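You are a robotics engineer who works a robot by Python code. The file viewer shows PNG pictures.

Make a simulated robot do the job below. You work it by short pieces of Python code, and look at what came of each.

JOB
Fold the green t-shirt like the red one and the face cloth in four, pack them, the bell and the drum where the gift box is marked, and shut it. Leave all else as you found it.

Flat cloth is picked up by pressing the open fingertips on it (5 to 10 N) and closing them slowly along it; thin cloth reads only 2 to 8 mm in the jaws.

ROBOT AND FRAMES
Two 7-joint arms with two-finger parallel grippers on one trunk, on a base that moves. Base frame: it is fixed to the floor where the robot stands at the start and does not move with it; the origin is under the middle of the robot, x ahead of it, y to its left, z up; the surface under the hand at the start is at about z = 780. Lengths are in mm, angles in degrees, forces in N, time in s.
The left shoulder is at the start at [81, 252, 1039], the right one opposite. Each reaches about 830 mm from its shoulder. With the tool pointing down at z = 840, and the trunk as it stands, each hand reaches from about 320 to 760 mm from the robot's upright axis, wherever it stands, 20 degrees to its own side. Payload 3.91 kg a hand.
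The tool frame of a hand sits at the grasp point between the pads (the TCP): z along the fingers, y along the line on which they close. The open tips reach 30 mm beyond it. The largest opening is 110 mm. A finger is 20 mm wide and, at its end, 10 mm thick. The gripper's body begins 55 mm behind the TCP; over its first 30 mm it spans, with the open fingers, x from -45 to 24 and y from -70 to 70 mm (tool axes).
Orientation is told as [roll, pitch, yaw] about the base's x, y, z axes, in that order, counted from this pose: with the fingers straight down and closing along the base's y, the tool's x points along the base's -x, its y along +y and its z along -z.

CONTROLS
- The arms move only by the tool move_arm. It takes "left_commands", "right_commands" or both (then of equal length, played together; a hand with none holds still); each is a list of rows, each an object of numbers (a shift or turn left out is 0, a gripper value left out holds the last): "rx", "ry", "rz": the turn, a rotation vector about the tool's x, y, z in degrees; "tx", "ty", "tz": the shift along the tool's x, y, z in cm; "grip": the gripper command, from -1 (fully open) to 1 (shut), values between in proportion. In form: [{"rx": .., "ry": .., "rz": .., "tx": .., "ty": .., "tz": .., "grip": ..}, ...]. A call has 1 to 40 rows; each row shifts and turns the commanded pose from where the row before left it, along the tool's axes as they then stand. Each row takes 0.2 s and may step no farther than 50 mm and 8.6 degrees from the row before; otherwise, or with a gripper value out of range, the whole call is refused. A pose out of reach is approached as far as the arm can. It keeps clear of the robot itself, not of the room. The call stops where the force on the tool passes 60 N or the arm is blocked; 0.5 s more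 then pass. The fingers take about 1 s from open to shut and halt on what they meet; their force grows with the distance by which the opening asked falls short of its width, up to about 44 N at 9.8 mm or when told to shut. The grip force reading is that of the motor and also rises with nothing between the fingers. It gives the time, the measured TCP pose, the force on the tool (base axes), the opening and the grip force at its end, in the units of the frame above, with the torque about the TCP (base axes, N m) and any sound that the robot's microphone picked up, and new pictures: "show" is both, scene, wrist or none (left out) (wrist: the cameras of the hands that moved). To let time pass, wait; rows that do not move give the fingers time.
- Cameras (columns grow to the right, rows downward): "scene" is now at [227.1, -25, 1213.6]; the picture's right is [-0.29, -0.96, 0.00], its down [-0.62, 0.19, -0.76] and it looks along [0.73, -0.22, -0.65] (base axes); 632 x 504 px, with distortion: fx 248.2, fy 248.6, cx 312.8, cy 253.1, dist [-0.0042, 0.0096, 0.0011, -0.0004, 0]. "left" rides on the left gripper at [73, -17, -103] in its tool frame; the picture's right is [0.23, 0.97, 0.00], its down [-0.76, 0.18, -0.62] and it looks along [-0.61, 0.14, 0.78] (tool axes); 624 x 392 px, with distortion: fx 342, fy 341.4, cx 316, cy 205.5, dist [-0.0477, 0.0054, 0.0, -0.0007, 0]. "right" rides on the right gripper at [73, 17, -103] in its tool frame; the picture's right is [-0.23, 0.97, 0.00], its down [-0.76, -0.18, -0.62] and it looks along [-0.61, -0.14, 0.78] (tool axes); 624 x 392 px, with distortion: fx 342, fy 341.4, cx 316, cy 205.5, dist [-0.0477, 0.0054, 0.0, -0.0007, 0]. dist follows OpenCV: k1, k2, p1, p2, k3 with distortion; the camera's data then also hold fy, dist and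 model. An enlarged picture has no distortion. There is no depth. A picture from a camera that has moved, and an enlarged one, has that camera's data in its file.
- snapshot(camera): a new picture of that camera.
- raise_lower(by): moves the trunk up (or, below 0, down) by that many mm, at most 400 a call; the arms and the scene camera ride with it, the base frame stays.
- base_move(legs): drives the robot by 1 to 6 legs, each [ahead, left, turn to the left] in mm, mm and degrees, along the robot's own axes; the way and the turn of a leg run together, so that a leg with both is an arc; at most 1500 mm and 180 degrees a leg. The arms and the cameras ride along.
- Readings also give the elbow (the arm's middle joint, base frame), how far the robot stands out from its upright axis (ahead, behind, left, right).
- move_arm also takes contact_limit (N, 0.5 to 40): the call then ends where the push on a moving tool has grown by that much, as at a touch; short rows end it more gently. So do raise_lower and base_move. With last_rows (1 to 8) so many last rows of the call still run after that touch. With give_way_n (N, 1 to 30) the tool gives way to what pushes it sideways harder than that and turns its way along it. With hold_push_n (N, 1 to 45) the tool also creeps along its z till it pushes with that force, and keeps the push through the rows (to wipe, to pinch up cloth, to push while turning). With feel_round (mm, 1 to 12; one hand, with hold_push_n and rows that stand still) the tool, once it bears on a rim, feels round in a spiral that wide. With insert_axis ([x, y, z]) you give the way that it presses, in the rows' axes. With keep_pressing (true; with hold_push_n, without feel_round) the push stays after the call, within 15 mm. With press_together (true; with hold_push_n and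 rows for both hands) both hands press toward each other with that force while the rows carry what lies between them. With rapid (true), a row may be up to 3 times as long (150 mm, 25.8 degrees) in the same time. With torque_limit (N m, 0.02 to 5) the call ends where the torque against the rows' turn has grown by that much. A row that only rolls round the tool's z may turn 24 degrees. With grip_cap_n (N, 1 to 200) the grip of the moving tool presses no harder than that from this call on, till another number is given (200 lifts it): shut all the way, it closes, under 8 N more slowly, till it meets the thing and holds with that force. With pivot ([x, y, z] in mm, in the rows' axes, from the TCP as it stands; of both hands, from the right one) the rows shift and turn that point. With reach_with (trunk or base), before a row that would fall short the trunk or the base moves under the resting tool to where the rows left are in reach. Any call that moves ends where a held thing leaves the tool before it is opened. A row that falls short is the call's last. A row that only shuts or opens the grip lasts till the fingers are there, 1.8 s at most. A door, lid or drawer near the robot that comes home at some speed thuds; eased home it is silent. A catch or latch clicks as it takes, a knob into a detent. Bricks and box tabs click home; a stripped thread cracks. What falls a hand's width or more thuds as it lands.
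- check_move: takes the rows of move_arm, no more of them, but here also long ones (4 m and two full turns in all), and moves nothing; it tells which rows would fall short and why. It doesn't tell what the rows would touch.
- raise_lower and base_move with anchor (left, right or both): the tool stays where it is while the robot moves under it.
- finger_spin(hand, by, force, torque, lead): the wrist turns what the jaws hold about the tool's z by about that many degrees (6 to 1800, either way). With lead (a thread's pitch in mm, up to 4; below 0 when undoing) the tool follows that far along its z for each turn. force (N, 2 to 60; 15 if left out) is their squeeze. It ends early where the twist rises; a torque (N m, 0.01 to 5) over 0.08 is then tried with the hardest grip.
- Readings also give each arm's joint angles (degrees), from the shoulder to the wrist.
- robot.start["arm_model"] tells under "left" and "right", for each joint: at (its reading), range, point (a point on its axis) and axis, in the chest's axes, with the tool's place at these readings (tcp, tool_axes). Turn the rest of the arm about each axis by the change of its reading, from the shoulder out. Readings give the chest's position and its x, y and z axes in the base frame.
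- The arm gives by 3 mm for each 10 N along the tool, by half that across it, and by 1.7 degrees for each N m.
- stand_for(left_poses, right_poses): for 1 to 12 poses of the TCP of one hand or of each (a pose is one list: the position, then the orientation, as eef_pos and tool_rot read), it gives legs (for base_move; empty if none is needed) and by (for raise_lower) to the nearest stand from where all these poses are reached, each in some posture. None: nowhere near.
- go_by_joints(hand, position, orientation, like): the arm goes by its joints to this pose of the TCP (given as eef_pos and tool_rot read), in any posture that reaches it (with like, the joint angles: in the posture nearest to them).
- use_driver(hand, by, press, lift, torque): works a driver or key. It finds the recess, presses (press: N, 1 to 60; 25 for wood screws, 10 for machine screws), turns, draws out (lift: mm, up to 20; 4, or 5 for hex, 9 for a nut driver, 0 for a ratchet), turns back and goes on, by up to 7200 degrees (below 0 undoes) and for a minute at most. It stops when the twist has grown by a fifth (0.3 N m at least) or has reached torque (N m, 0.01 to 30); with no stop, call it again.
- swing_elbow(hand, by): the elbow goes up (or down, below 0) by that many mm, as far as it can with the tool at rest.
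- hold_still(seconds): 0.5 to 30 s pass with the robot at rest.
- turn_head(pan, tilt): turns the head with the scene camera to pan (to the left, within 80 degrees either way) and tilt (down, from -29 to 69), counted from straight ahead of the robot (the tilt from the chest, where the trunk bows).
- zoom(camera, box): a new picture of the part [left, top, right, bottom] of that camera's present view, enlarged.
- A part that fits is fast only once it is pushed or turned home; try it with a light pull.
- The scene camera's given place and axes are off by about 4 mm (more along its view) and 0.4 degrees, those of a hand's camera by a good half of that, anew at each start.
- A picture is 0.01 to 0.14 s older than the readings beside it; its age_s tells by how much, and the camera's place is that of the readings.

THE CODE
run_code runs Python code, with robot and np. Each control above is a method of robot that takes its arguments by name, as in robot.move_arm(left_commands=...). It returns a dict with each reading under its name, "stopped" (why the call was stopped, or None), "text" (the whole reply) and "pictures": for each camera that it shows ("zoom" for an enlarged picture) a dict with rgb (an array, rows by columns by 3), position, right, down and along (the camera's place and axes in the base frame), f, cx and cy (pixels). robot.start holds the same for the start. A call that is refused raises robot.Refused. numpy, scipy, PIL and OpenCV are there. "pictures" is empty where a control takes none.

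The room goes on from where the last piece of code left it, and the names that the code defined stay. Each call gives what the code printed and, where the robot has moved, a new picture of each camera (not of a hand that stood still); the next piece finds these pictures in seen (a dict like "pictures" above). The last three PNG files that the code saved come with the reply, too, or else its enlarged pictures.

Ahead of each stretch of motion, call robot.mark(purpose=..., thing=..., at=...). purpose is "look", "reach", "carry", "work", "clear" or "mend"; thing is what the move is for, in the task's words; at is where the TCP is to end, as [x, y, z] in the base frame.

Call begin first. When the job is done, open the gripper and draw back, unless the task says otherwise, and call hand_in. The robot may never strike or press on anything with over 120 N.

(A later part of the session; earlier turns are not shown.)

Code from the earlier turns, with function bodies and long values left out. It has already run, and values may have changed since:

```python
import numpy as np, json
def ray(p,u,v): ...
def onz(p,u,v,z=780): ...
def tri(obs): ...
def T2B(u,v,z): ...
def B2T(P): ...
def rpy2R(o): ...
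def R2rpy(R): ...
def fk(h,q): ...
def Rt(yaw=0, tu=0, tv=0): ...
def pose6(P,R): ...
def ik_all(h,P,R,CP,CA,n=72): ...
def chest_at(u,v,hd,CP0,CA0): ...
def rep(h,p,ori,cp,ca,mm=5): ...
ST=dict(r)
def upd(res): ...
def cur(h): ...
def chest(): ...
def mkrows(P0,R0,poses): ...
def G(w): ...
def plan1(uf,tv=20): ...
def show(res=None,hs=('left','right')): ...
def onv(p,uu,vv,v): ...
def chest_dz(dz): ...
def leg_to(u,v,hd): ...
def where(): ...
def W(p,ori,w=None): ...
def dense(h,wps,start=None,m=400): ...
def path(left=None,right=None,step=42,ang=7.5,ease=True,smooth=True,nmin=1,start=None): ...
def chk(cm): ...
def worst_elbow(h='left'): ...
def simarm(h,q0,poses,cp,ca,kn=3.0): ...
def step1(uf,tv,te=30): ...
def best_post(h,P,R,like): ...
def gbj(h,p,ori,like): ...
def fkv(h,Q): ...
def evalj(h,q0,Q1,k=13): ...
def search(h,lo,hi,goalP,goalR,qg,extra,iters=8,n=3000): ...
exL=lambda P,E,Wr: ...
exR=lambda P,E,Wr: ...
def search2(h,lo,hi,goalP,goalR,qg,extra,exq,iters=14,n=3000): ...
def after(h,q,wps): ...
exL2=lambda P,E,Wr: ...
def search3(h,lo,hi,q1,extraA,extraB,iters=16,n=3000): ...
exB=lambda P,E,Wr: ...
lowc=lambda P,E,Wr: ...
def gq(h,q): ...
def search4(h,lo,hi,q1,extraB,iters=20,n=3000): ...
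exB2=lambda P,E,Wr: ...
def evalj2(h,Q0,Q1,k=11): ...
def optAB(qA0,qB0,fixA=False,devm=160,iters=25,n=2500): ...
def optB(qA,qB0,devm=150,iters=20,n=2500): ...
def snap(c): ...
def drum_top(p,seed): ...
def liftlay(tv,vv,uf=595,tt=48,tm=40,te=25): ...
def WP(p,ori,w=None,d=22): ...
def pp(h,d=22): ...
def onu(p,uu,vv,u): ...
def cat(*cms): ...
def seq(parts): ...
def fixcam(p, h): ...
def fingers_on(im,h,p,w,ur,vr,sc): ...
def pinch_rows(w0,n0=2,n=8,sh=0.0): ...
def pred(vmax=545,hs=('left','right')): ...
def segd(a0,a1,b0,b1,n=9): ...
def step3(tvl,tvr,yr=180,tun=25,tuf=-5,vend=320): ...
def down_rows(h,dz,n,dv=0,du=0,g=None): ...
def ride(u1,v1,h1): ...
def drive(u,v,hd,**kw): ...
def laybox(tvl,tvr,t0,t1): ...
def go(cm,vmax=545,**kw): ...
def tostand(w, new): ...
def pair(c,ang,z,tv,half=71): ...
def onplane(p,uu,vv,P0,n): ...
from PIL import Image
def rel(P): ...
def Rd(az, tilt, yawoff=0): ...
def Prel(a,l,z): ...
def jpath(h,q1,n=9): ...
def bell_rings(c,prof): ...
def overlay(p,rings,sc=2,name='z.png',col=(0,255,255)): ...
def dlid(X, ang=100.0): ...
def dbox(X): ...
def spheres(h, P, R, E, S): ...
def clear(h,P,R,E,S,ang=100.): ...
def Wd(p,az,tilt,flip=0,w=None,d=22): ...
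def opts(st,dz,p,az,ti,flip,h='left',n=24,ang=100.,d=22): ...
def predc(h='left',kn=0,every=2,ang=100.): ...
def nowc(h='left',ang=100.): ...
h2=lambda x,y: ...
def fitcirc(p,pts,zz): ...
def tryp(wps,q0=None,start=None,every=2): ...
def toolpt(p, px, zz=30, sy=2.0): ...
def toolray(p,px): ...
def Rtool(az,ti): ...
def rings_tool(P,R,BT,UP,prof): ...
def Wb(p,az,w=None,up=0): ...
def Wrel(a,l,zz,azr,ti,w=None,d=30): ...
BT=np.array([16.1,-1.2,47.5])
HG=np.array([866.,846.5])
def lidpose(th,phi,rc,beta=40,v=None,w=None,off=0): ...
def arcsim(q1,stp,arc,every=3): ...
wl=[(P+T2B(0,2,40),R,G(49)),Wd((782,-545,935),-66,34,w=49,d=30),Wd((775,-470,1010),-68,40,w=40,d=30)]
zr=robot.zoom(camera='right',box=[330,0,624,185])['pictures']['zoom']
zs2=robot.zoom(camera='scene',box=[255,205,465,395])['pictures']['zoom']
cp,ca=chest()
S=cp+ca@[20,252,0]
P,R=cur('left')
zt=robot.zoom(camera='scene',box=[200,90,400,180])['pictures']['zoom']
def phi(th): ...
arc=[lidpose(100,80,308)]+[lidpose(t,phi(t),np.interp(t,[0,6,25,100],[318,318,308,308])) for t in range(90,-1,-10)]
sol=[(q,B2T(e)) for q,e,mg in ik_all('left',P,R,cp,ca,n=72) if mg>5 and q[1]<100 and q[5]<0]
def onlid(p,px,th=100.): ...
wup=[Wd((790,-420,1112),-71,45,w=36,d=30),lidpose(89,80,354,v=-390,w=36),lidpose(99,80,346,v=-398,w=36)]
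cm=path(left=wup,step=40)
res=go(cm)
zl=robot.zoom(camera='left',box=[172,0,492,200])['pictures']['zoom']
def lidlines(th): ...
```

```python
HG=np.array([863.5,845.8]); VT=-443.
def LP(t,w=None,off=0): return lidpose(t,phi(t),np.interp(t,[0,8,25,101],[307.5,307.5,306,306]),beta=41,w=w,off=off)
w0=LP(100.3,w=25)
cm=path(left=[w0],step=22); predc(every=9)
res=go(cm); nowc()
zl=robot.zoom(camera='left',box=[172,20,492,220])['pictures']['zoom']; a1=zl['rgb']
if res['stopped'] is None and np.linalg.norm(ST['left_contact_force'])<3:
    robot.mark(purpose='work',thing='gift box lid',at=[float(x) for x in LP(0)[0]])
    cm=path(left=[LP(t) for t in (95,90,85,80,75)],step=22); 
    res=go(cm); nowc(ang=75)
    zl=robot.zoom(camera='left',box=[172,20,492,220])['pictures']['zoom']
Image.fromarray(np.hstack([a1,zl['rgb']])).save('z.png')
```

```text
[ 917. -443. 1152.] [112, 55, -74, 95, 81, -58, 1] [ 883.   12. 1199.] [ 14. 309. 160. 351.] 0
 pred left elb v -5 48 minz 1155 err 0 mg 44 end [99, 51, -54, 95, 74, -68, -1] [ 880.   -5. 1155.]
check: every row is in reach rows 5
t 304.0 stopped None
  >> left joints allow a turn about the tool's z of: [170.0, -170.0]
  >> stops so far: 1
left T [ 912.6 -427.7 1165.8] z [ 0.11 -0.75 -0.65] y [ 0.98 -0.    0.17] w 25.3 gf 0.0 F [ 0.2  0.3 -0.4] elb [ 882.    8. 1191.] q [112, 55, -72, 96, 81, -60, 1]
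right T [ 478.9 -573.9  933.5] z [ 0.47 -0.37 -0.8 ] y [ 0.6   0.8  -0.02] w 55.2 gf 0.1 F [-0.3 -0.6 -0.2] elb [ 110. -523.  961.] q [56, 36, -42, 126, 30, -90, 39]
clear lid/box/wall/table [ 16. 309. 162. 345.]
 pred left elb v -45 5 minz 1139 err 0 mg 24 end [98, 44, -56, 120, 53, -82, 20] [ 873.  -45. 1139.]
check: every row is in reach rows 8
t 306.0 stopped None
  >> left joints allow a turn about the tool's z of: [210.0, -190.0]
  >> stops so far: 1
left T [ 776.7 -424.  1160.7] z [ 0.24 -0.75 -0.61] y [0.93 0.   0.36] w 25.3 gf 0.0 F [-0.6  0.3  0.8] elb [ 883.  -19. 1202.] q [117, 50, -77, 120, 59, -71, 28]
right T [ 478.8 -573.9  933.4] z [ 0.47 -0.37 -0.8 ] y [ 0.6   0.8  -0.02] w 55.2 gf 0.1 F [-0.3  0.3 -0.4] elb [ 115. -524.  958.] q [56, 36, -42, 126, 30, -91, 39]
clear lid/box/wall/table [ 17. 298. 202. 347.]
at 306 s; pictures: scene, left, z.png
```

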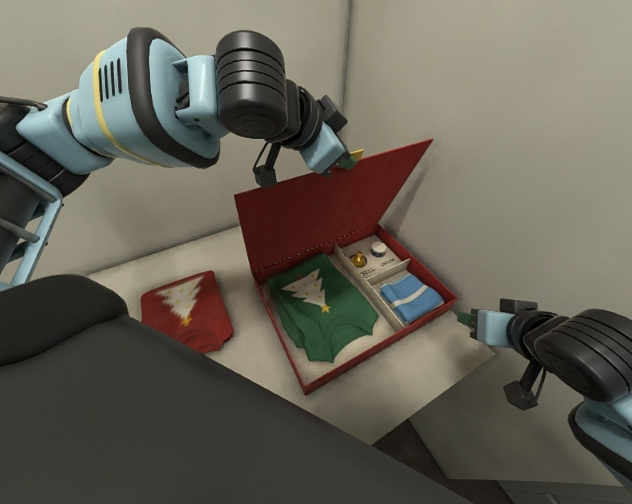

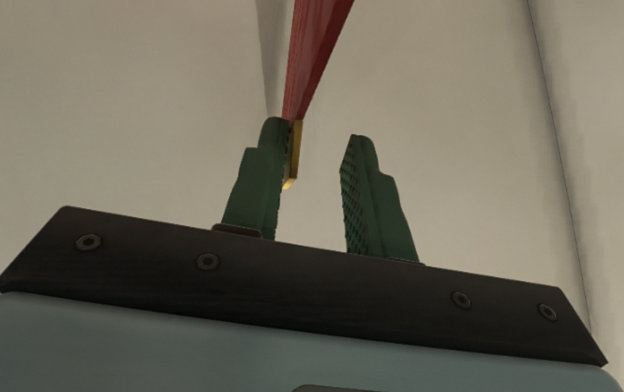

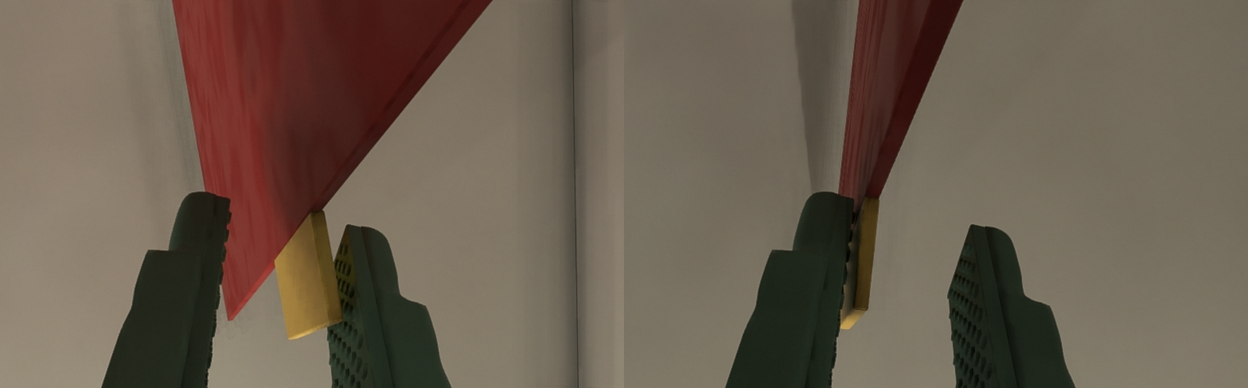

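```python
cp,ca=chest(); S=cp+ca@[20,252,0]; print(B2T(S).round())
wp=[LP(t) for t in (70,63,56,49,42,35,28,20,12)]
arcsim(ST['left_joint angles'],cur('left'),wp,every=3)
cm=path(left=wp,step=26)
res=go(cm); nowc(ang=12)
zl=robot.zoom(camera='left',box=[172,20,492,220])['pictures']['zoom']; Image.fromarray(zl['rgb']).resize((1248,776),Image.LANCZOS).save('z.png')
P,R=cur('left'); print('lower corner',B2T(P+R@[10,-12.5,30]).round(1),'upper',B2T(P+R@[10,12.5,30]).round(1))
```

```text
[ 551.   28. 1178.]
   73 [117, 48, -77, 122, 57, -72, 30] [ 879.  -28. 1203.] [ 16. 294. 204. 347.] forearm 61 0
   58 [116, 39, -82, 130, 45, -83, 42] [ 866.  -82. 1198.] [ 16. 258. 218. 322.] forearm 61 0
   44 [112, 27, -91, 133, 32, -95, 51] [ 835. -148. 1178.] [ 16. 204. 248. 268.] forearm 64 0
   28 [107, 15, -102, 130, 20, -104, 56] [ 792. -201. 1142.] [ 16. 136. 292. 197.] forearm 68 0
   14 [101, 6, -113, 122, 10, -108, 59] [ 750. -229. 1100.] [ 17.  67. 334. 118.] forearm 71 0
   12 [100, 4, -115, 121, 9, -108, 60] [ 744. -232. 1094.] [ 17.  56. 340. 105.] forearm 72 0
 pred left elb v -171 -32 minz 933 err 0 mg 6 end [64, 11, -86, 121, -22, -104, 20] [ 713. -132.  933.]
check: every row is in reach rows 15
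t 309.5 stopped None
  >> left joints allow a turn about the tool's z of: [100.0, -190.0]
  >> stops so far: 1
left T [ 548.7 -426.4  924.2] z [ 0.49 -0.76 -0.43] y [ 0.65 -0.    0.76] w 26.0 gf 0.5 F [ 0.1 -0.3  0.1] elb [ 746. -228. 1095.] q [99, 5, -114, 121, 8, -108, 59]
right T [ 479.  -573.9  933.5] z [ 0.47 -0.37 -0.8 ] y [ 0.6   0.8  -0.02] w 55.2 gf 0.2 F [-0.6 -0.3  0.7] elb [ 110. -523.  961.] q [56, 36, -42, 126, 30, -91, 39]
clear lid/box/wall/table [ 16.  57. 338. 106.]
lower corner [ 561.1 -442.6  897. ] upper [ 577.4 -442.6  916. ]
at 309 s; pictures: scene, left, z.png
```

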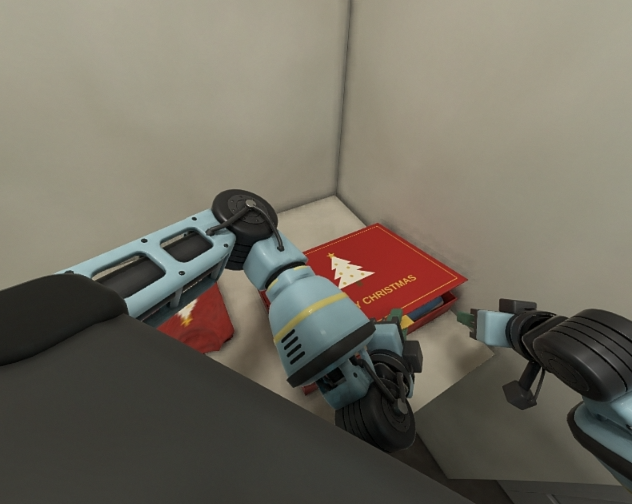

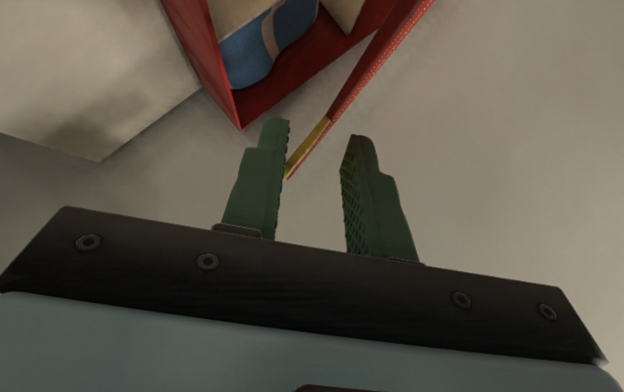

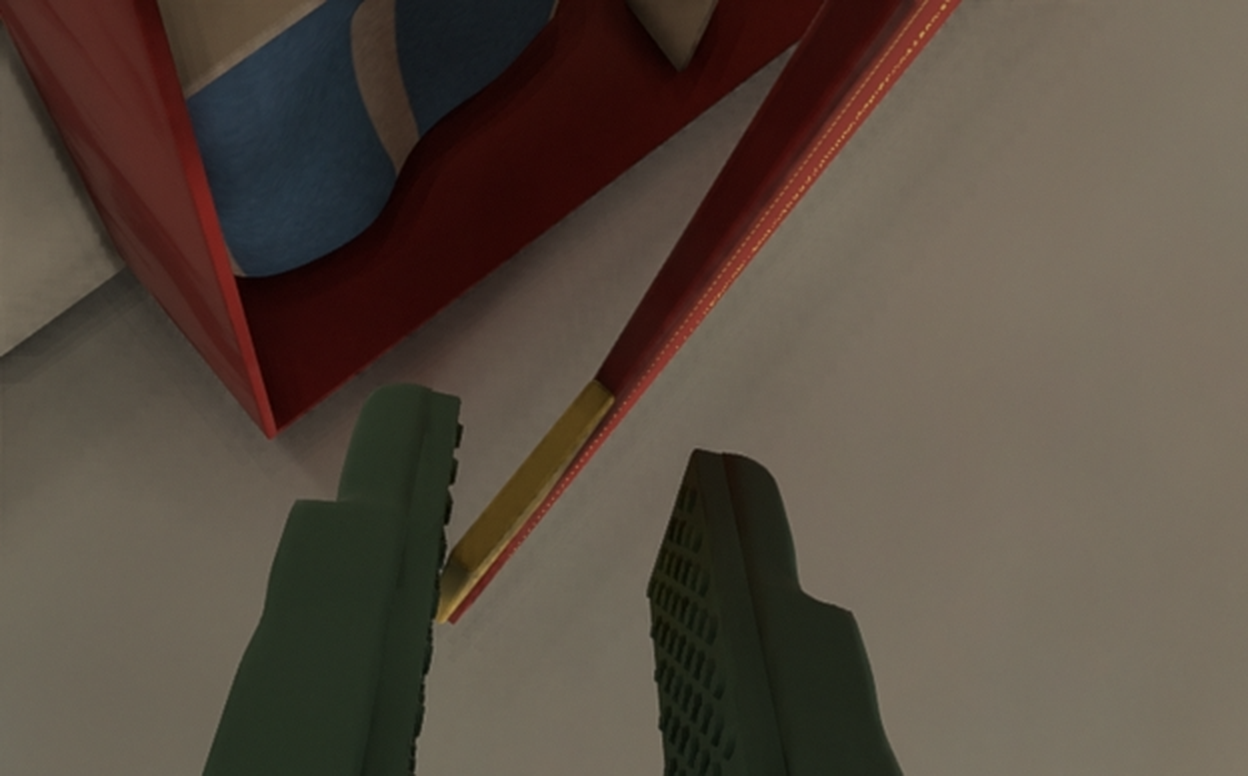

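```python
for px in [(272,437),(215,215),(152,0)]: print('front rim',B2T(onz(zl,*h2(*px),845)).round(1))
uf=np.mean([B2T(onz(zl,*h2(*px),845))[0] for px in [(272,437),(215,215),(152,0)]])
sh=min(0,(uf-5)-555.2); print('shift',sh)
def LE(t,dz=0):
    w=LP(t); return (w[0]+T2B(sh*(1-t/12),0,dz),w[1],None)
cm=path(left=[LE(8),LE(4),LE(0),LE(0,-3)],step=9); predc(every=20,ang=0)
P_,R_=path.pos['left'][-1]; print('end lower corner',B2T(P_+R_@[10,-12.5,30]).round(1),'upper',B2T(P_+R_@[10,12.5,30]).round(1))
res=go(cm,contact_limit=4); nowc(ang=0)
zl=robot.zoom(camera='left',box=[172,20,492,220])['pictures']['zoom']; Image.fromarray(zl['rgb']).resize((1248,776),Image.LANCZOS).save('z.png')
P,R=cur('left'); print('lower corner',B2T(P+R@[10,-12.5,30]).round(1),'upper',B2T(P+R@[10,12.5,30]).round(1))
```

```text
front rim [ 559.6 -618.9  845. ]
front rim [ 561.1 -490.1  845. ]
front rim [ 560.9 -436.1  845. ]
shift 0
   [ 552. -443.  846.] [93, 0, -123, 110, 2, -108, 61] [ 714. -236. 1055.] [ 17.  17. 369.  30.] 0
end lower corner [ 555.  -442.4  828.2] upper [ 569.4 -442.4  848.7]
 pred left elb v -217 -76 minz 883 err 0 mg 6 end [48, 10, -81, 110, -40, -91, 14] [662. -76. 883.]
check: every row is in reach rows 10
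t 312.7 stopped None
  >> left joints allow a turn about the tool's z of: [80.0, -170.0]
  >> heard: thud
  >> stops so far: 1
left T [ 539.8 -428.   852.2] z [ 0.54 -0.75 -0.38] y [ 0.58 -0.    0.82] w 25.6 gf 0.0 F [-0.3  1.   1.1] elb [ 712. -234. 1054.] q [92, 0, -123, 109, 2, -107, 61]
right T [ 479.  -573.8  933.4] z [ 0.47 -0.37 -0.8 ] y [ 0.6   0.8  -0.02] w 55.2 gf 0.0 F [-0.2 -0.5 -0.8] elb [ 110. -523.  961.] q [56, 36, -42, 126, 30, -91, 39]
clear lid/box/wall/table [ 17.  17. 370.  29.]
lower corner [ 554.9 -444.   826.3] upper [ 569.3 -444.   846.7]
at 313 s; pictures: scene, left, z.png
```

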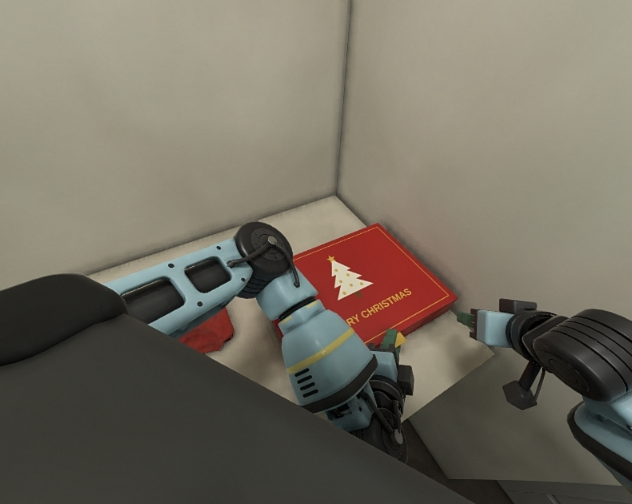

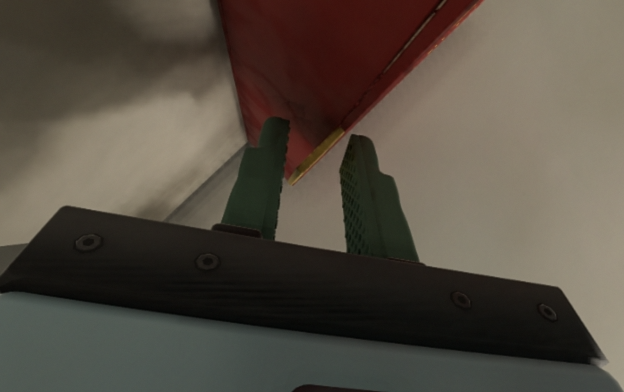

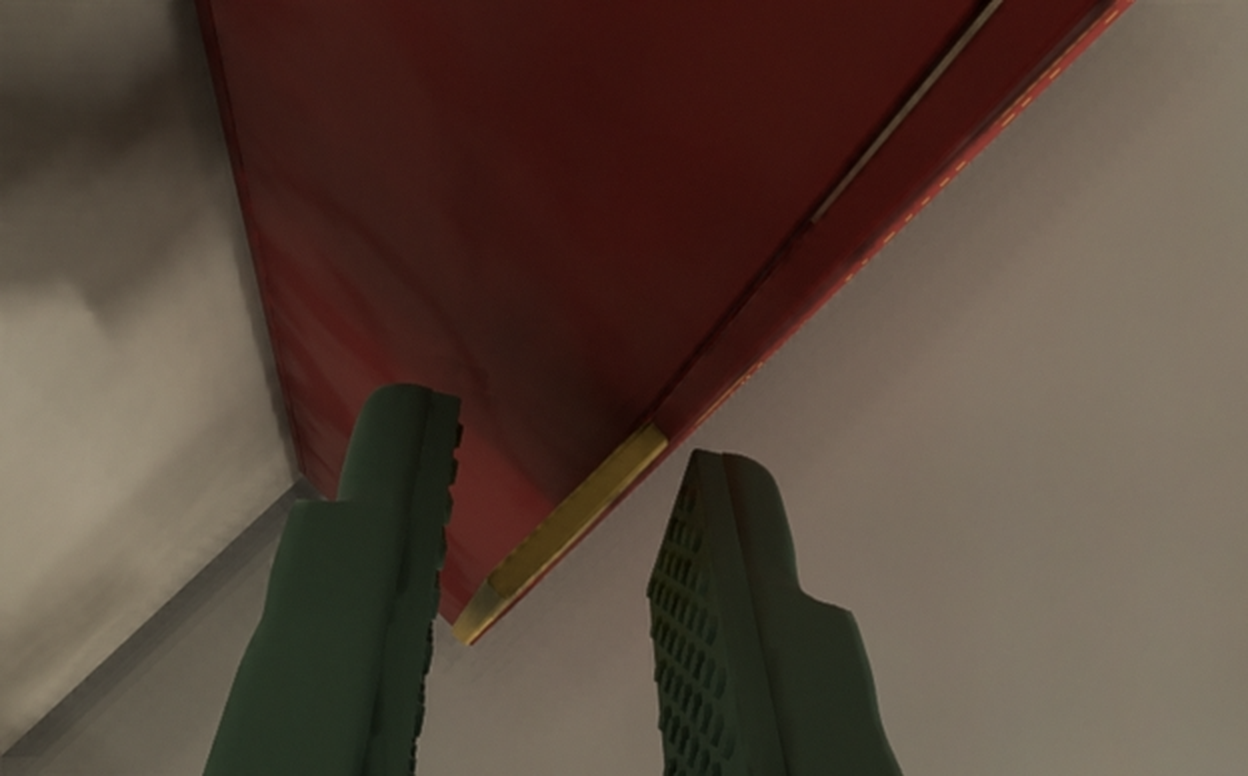

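```python
P,R=cur('left')
wp=[(P+T2B(-14,14,1),R,G(40)),(P+T2B(-30,30,10),R,G(48)),(P+T2B(-36,42,45),R,G(110))]
robot.mark(purpose='clear',thing='gift box lid',at=[float(x) for x in wp[-1][0]])
cm=path(left=wp,step=18); predc(every=2,ang=0)
print([ (B2T(p_+r_@[10,-20,30]).round().tolist(),round(rw.get('grip',9),2)) for (p_,r_),rw in zip(path.pos['left'],cm['left_commands'])])
res=go(cm); nowc(ang=0)
```

```text
[ 538. -431.  845.] [91, -2, -123, 111, 1, -110, 61] [ 706. -237. 1046.] [ 30.  30. 377.  30.] 0
   [ 521. -413.  856.] [96, -7, -127, 114, 9, -115, 68] [ 685. -258. 1069.] [ 49.  49. 398.  41.] 0
   [ 516. -403.  881.] [107, -14, -131, 119, 23, -115, 81] [ 658. -285. 1129.] [ 62.  62. 426.  66.] 0
   [ 516. -403.  889.] [108, -14, -130, 120, 25, -115, 82] [ 656. -287. 1139.] [ 66.  66. 428.  74.] 0
[([546.0, -439.0, 820.0], 0.27), ([537.0, -431.0, 821.0], 0.27), ([526.0, -420.0, 825.0], 0.13), ([520.0, -412.0, 832.0], -1.0), ([517.0, -406.0, 844.0], -1.0), ([515.0, -403.0, 857.0], -1.0), ([515.0, -402.0, 865.0], -1.0)]
 pred left elb v -216 -91 minz 886 err 0 mg 5 end [50, 8, -88, 120, -41, -104, 11] [657. -91. 886.]
check: every row is in reach rows 7
t 314.6 stopped None
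  >> left joints allow a turn about the tool's z of: [10.0, -90.0]
  >> stops so far: 1
left T [ 501.6 -385.   896.7] z [ 0.54 -0.76 -0.37] y [0.57 0.   0.82] w 110.0 gf 0.0 F [-0.6 -0.1  1.1] elb [ 648. -288. 1140.] q [108, -15, -131, 120, 25, -115, 83]
right T [ 479.  -573.9  933.5] z [ 0.47 -0.37 -0.8 ] y [ 0.6   0.8  -0.02] w 55.2 gf 0.1 F [ 0.2 -0.   1.2] elb [ 112. -522.  960.] q [56, 36, -42, 126, 30, -91, 39]
clear lid/box/wall/table [ 67.  67. 433.  73.]
at 315 s; pictures: scene, left
```

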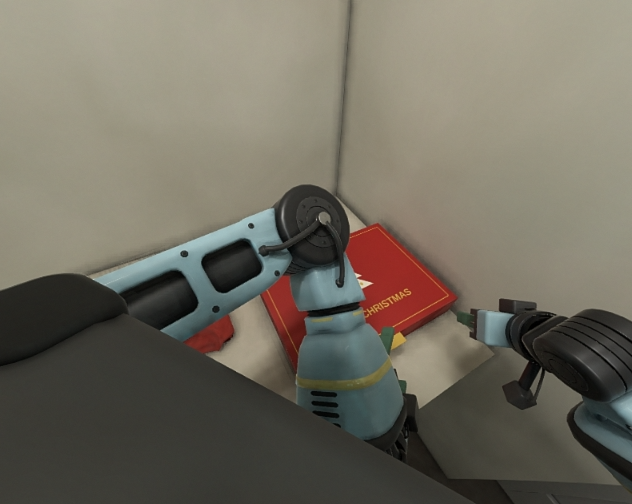

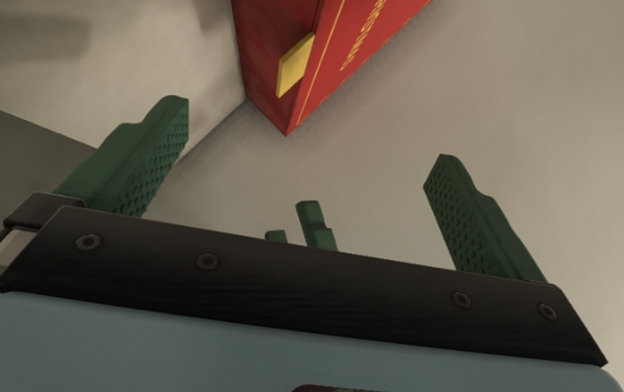

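```python
robot.mark(purpose='clear',thing='gift box',at=[float(x) for x in T2B(330,-250,897)])
res=drive(70,-10,-42)
s=res['pictures']['scene']; Image.fromarray(s['rgb']).resize((1264,1008),Image.LANCZOS).save('s.png')
def box_lines():
    return [np.array([T2B(u,v,848) for u,v in [(560,-236),(864,-236),(864,-644),(560,-644),(560,-236)]]),np.array([T2B(u,v,795) for u,v in [(727,-150),(967,-150),(967,50),(727,50),(727,-150)]])]
_=overlay(s,box_lines(),name='s.png')
rp=snap('right')[0]; Image.fromarray(rp['rgb']).resize((1248,784),Image.LANCZOS).rotate(180).save('r.png')
```

```text
ride left v range elbow/wrist/tcp [-289. -241. -385.] [-151. -152. -273.] end [[436.0, -151.0, 1140.0], [180.0, -152.0, 966.0], [308.0, -273.0, 896.0]]
 ride right v range elbow/wrist/tcp [-524. -503. -574.] [-485. -411. -463.] end [[-50.0, -485.0, 960.0], [222.0, -411.0, 1086.0], [322.0, -463.0, 933.0]]
t 316.8 stopped None
  >> stops so far: 1
left T [ 313.9 -275.   896. ] z [ 0.68 -0.63 -0.37] y [0.56 0.12 0.82] w 110.0 gf 0.2 F [-0.4  0.1  0.1] elb [ 440. -153. 1140.] q [108, -15, -131, 120, 25, -115, 83]
right T [ 329.7 -465.2  934.6] z [ 0.53 -0.27 -0.8 ] y [ 0.43  0.9  -0.02] w 55.2 gf 0.0 F [1.2 0.2 0. ] elb [ -43. -492.  959.] q [56, 36, -42, 126, 30, -91, 39]
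[73.4, -11.3, np.float64(-41.5)] [523.0, 280.0, 319.0, 509.0]
at 317 s; pictures: scene, right, left, s.png, r.png
```

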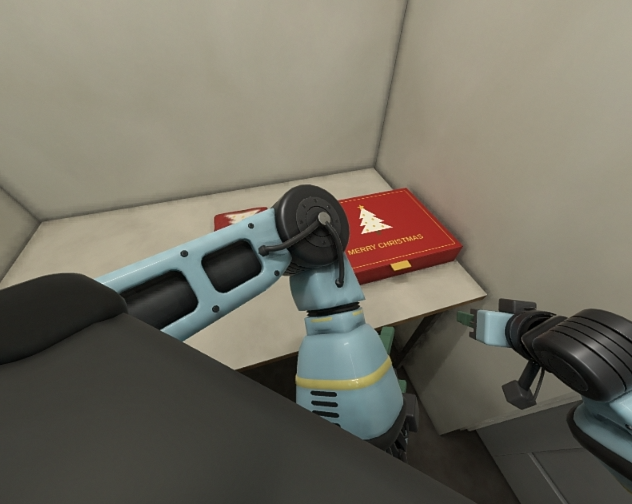

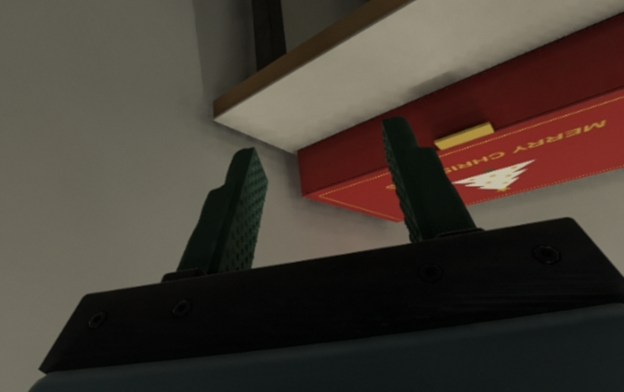

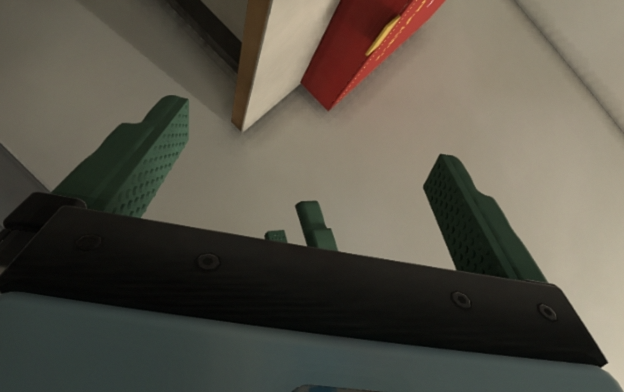

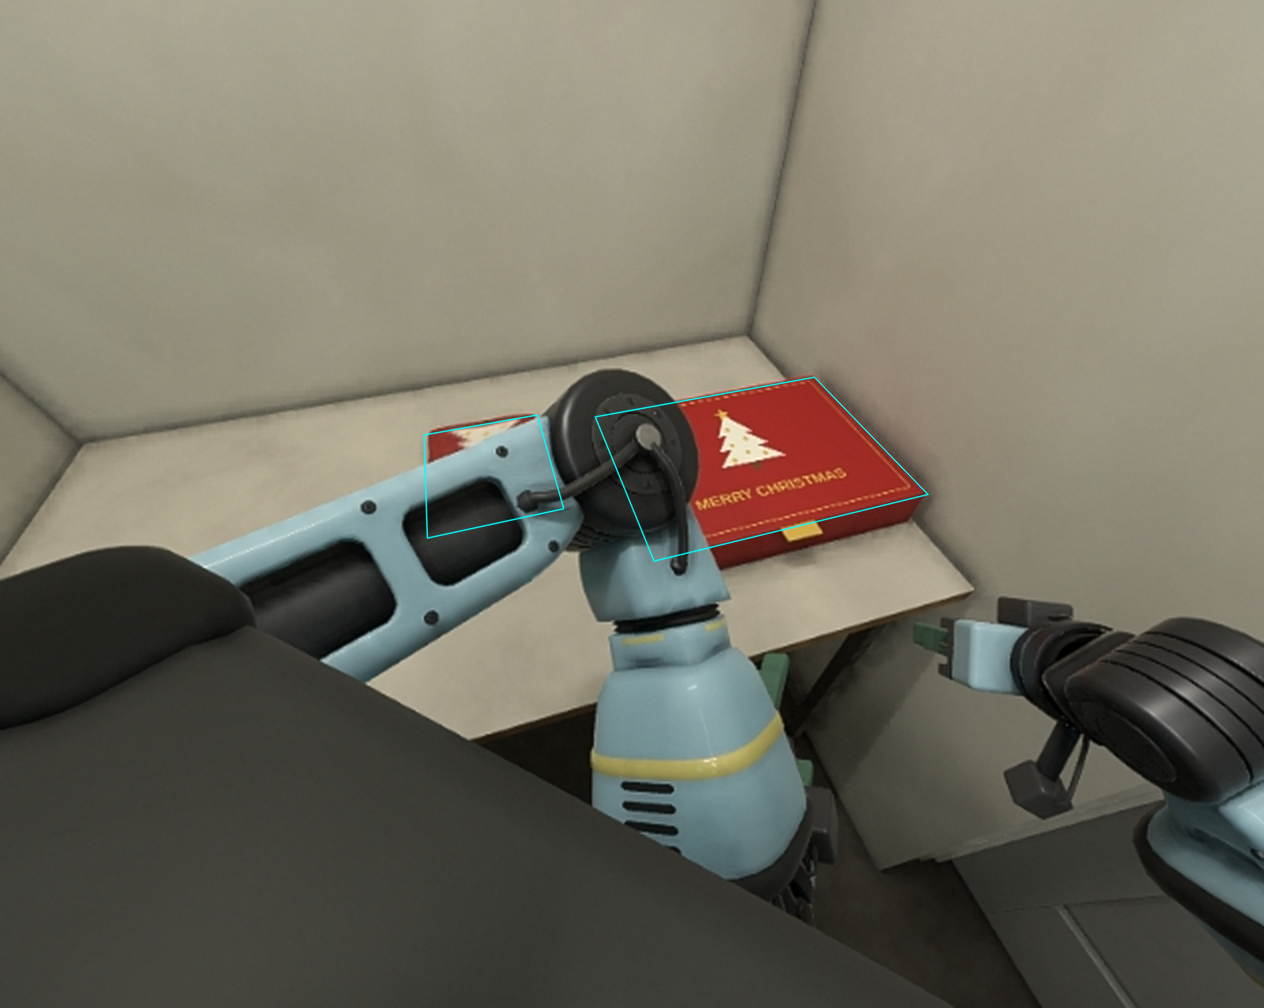

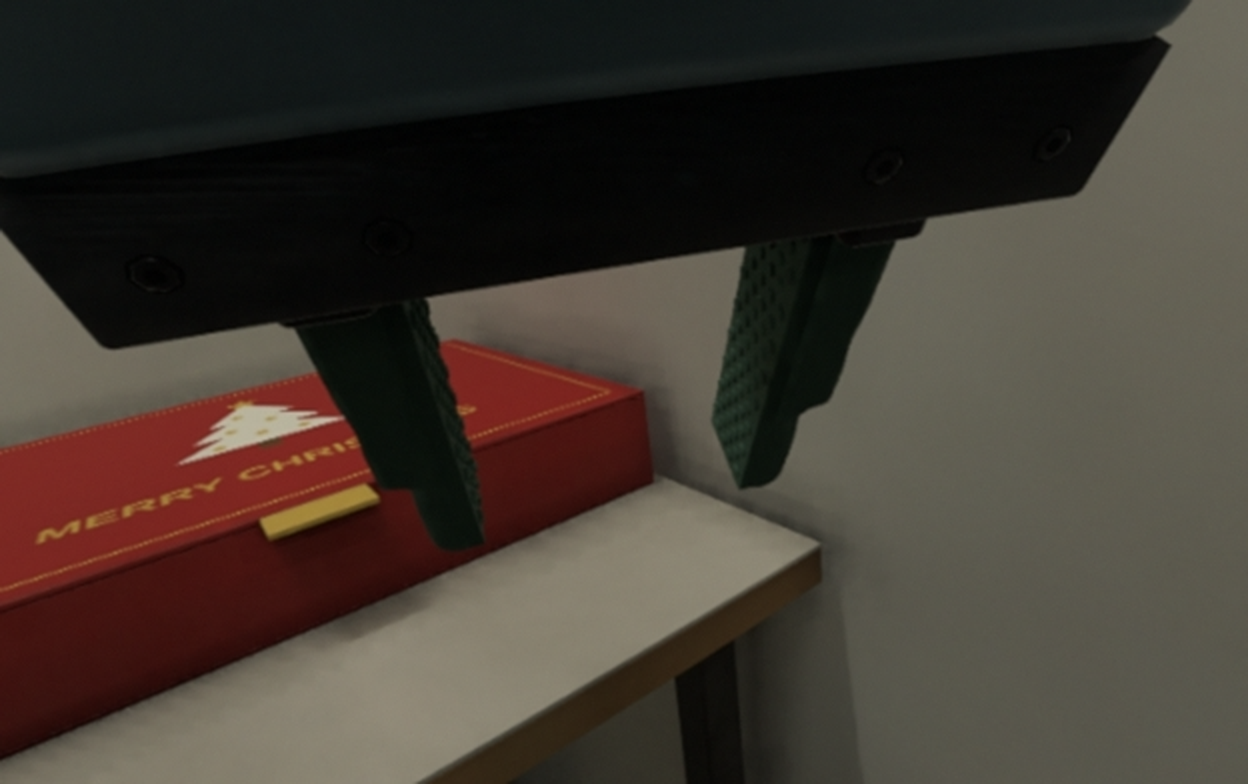

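Request:
hand_in()

```text
Handed in.
```

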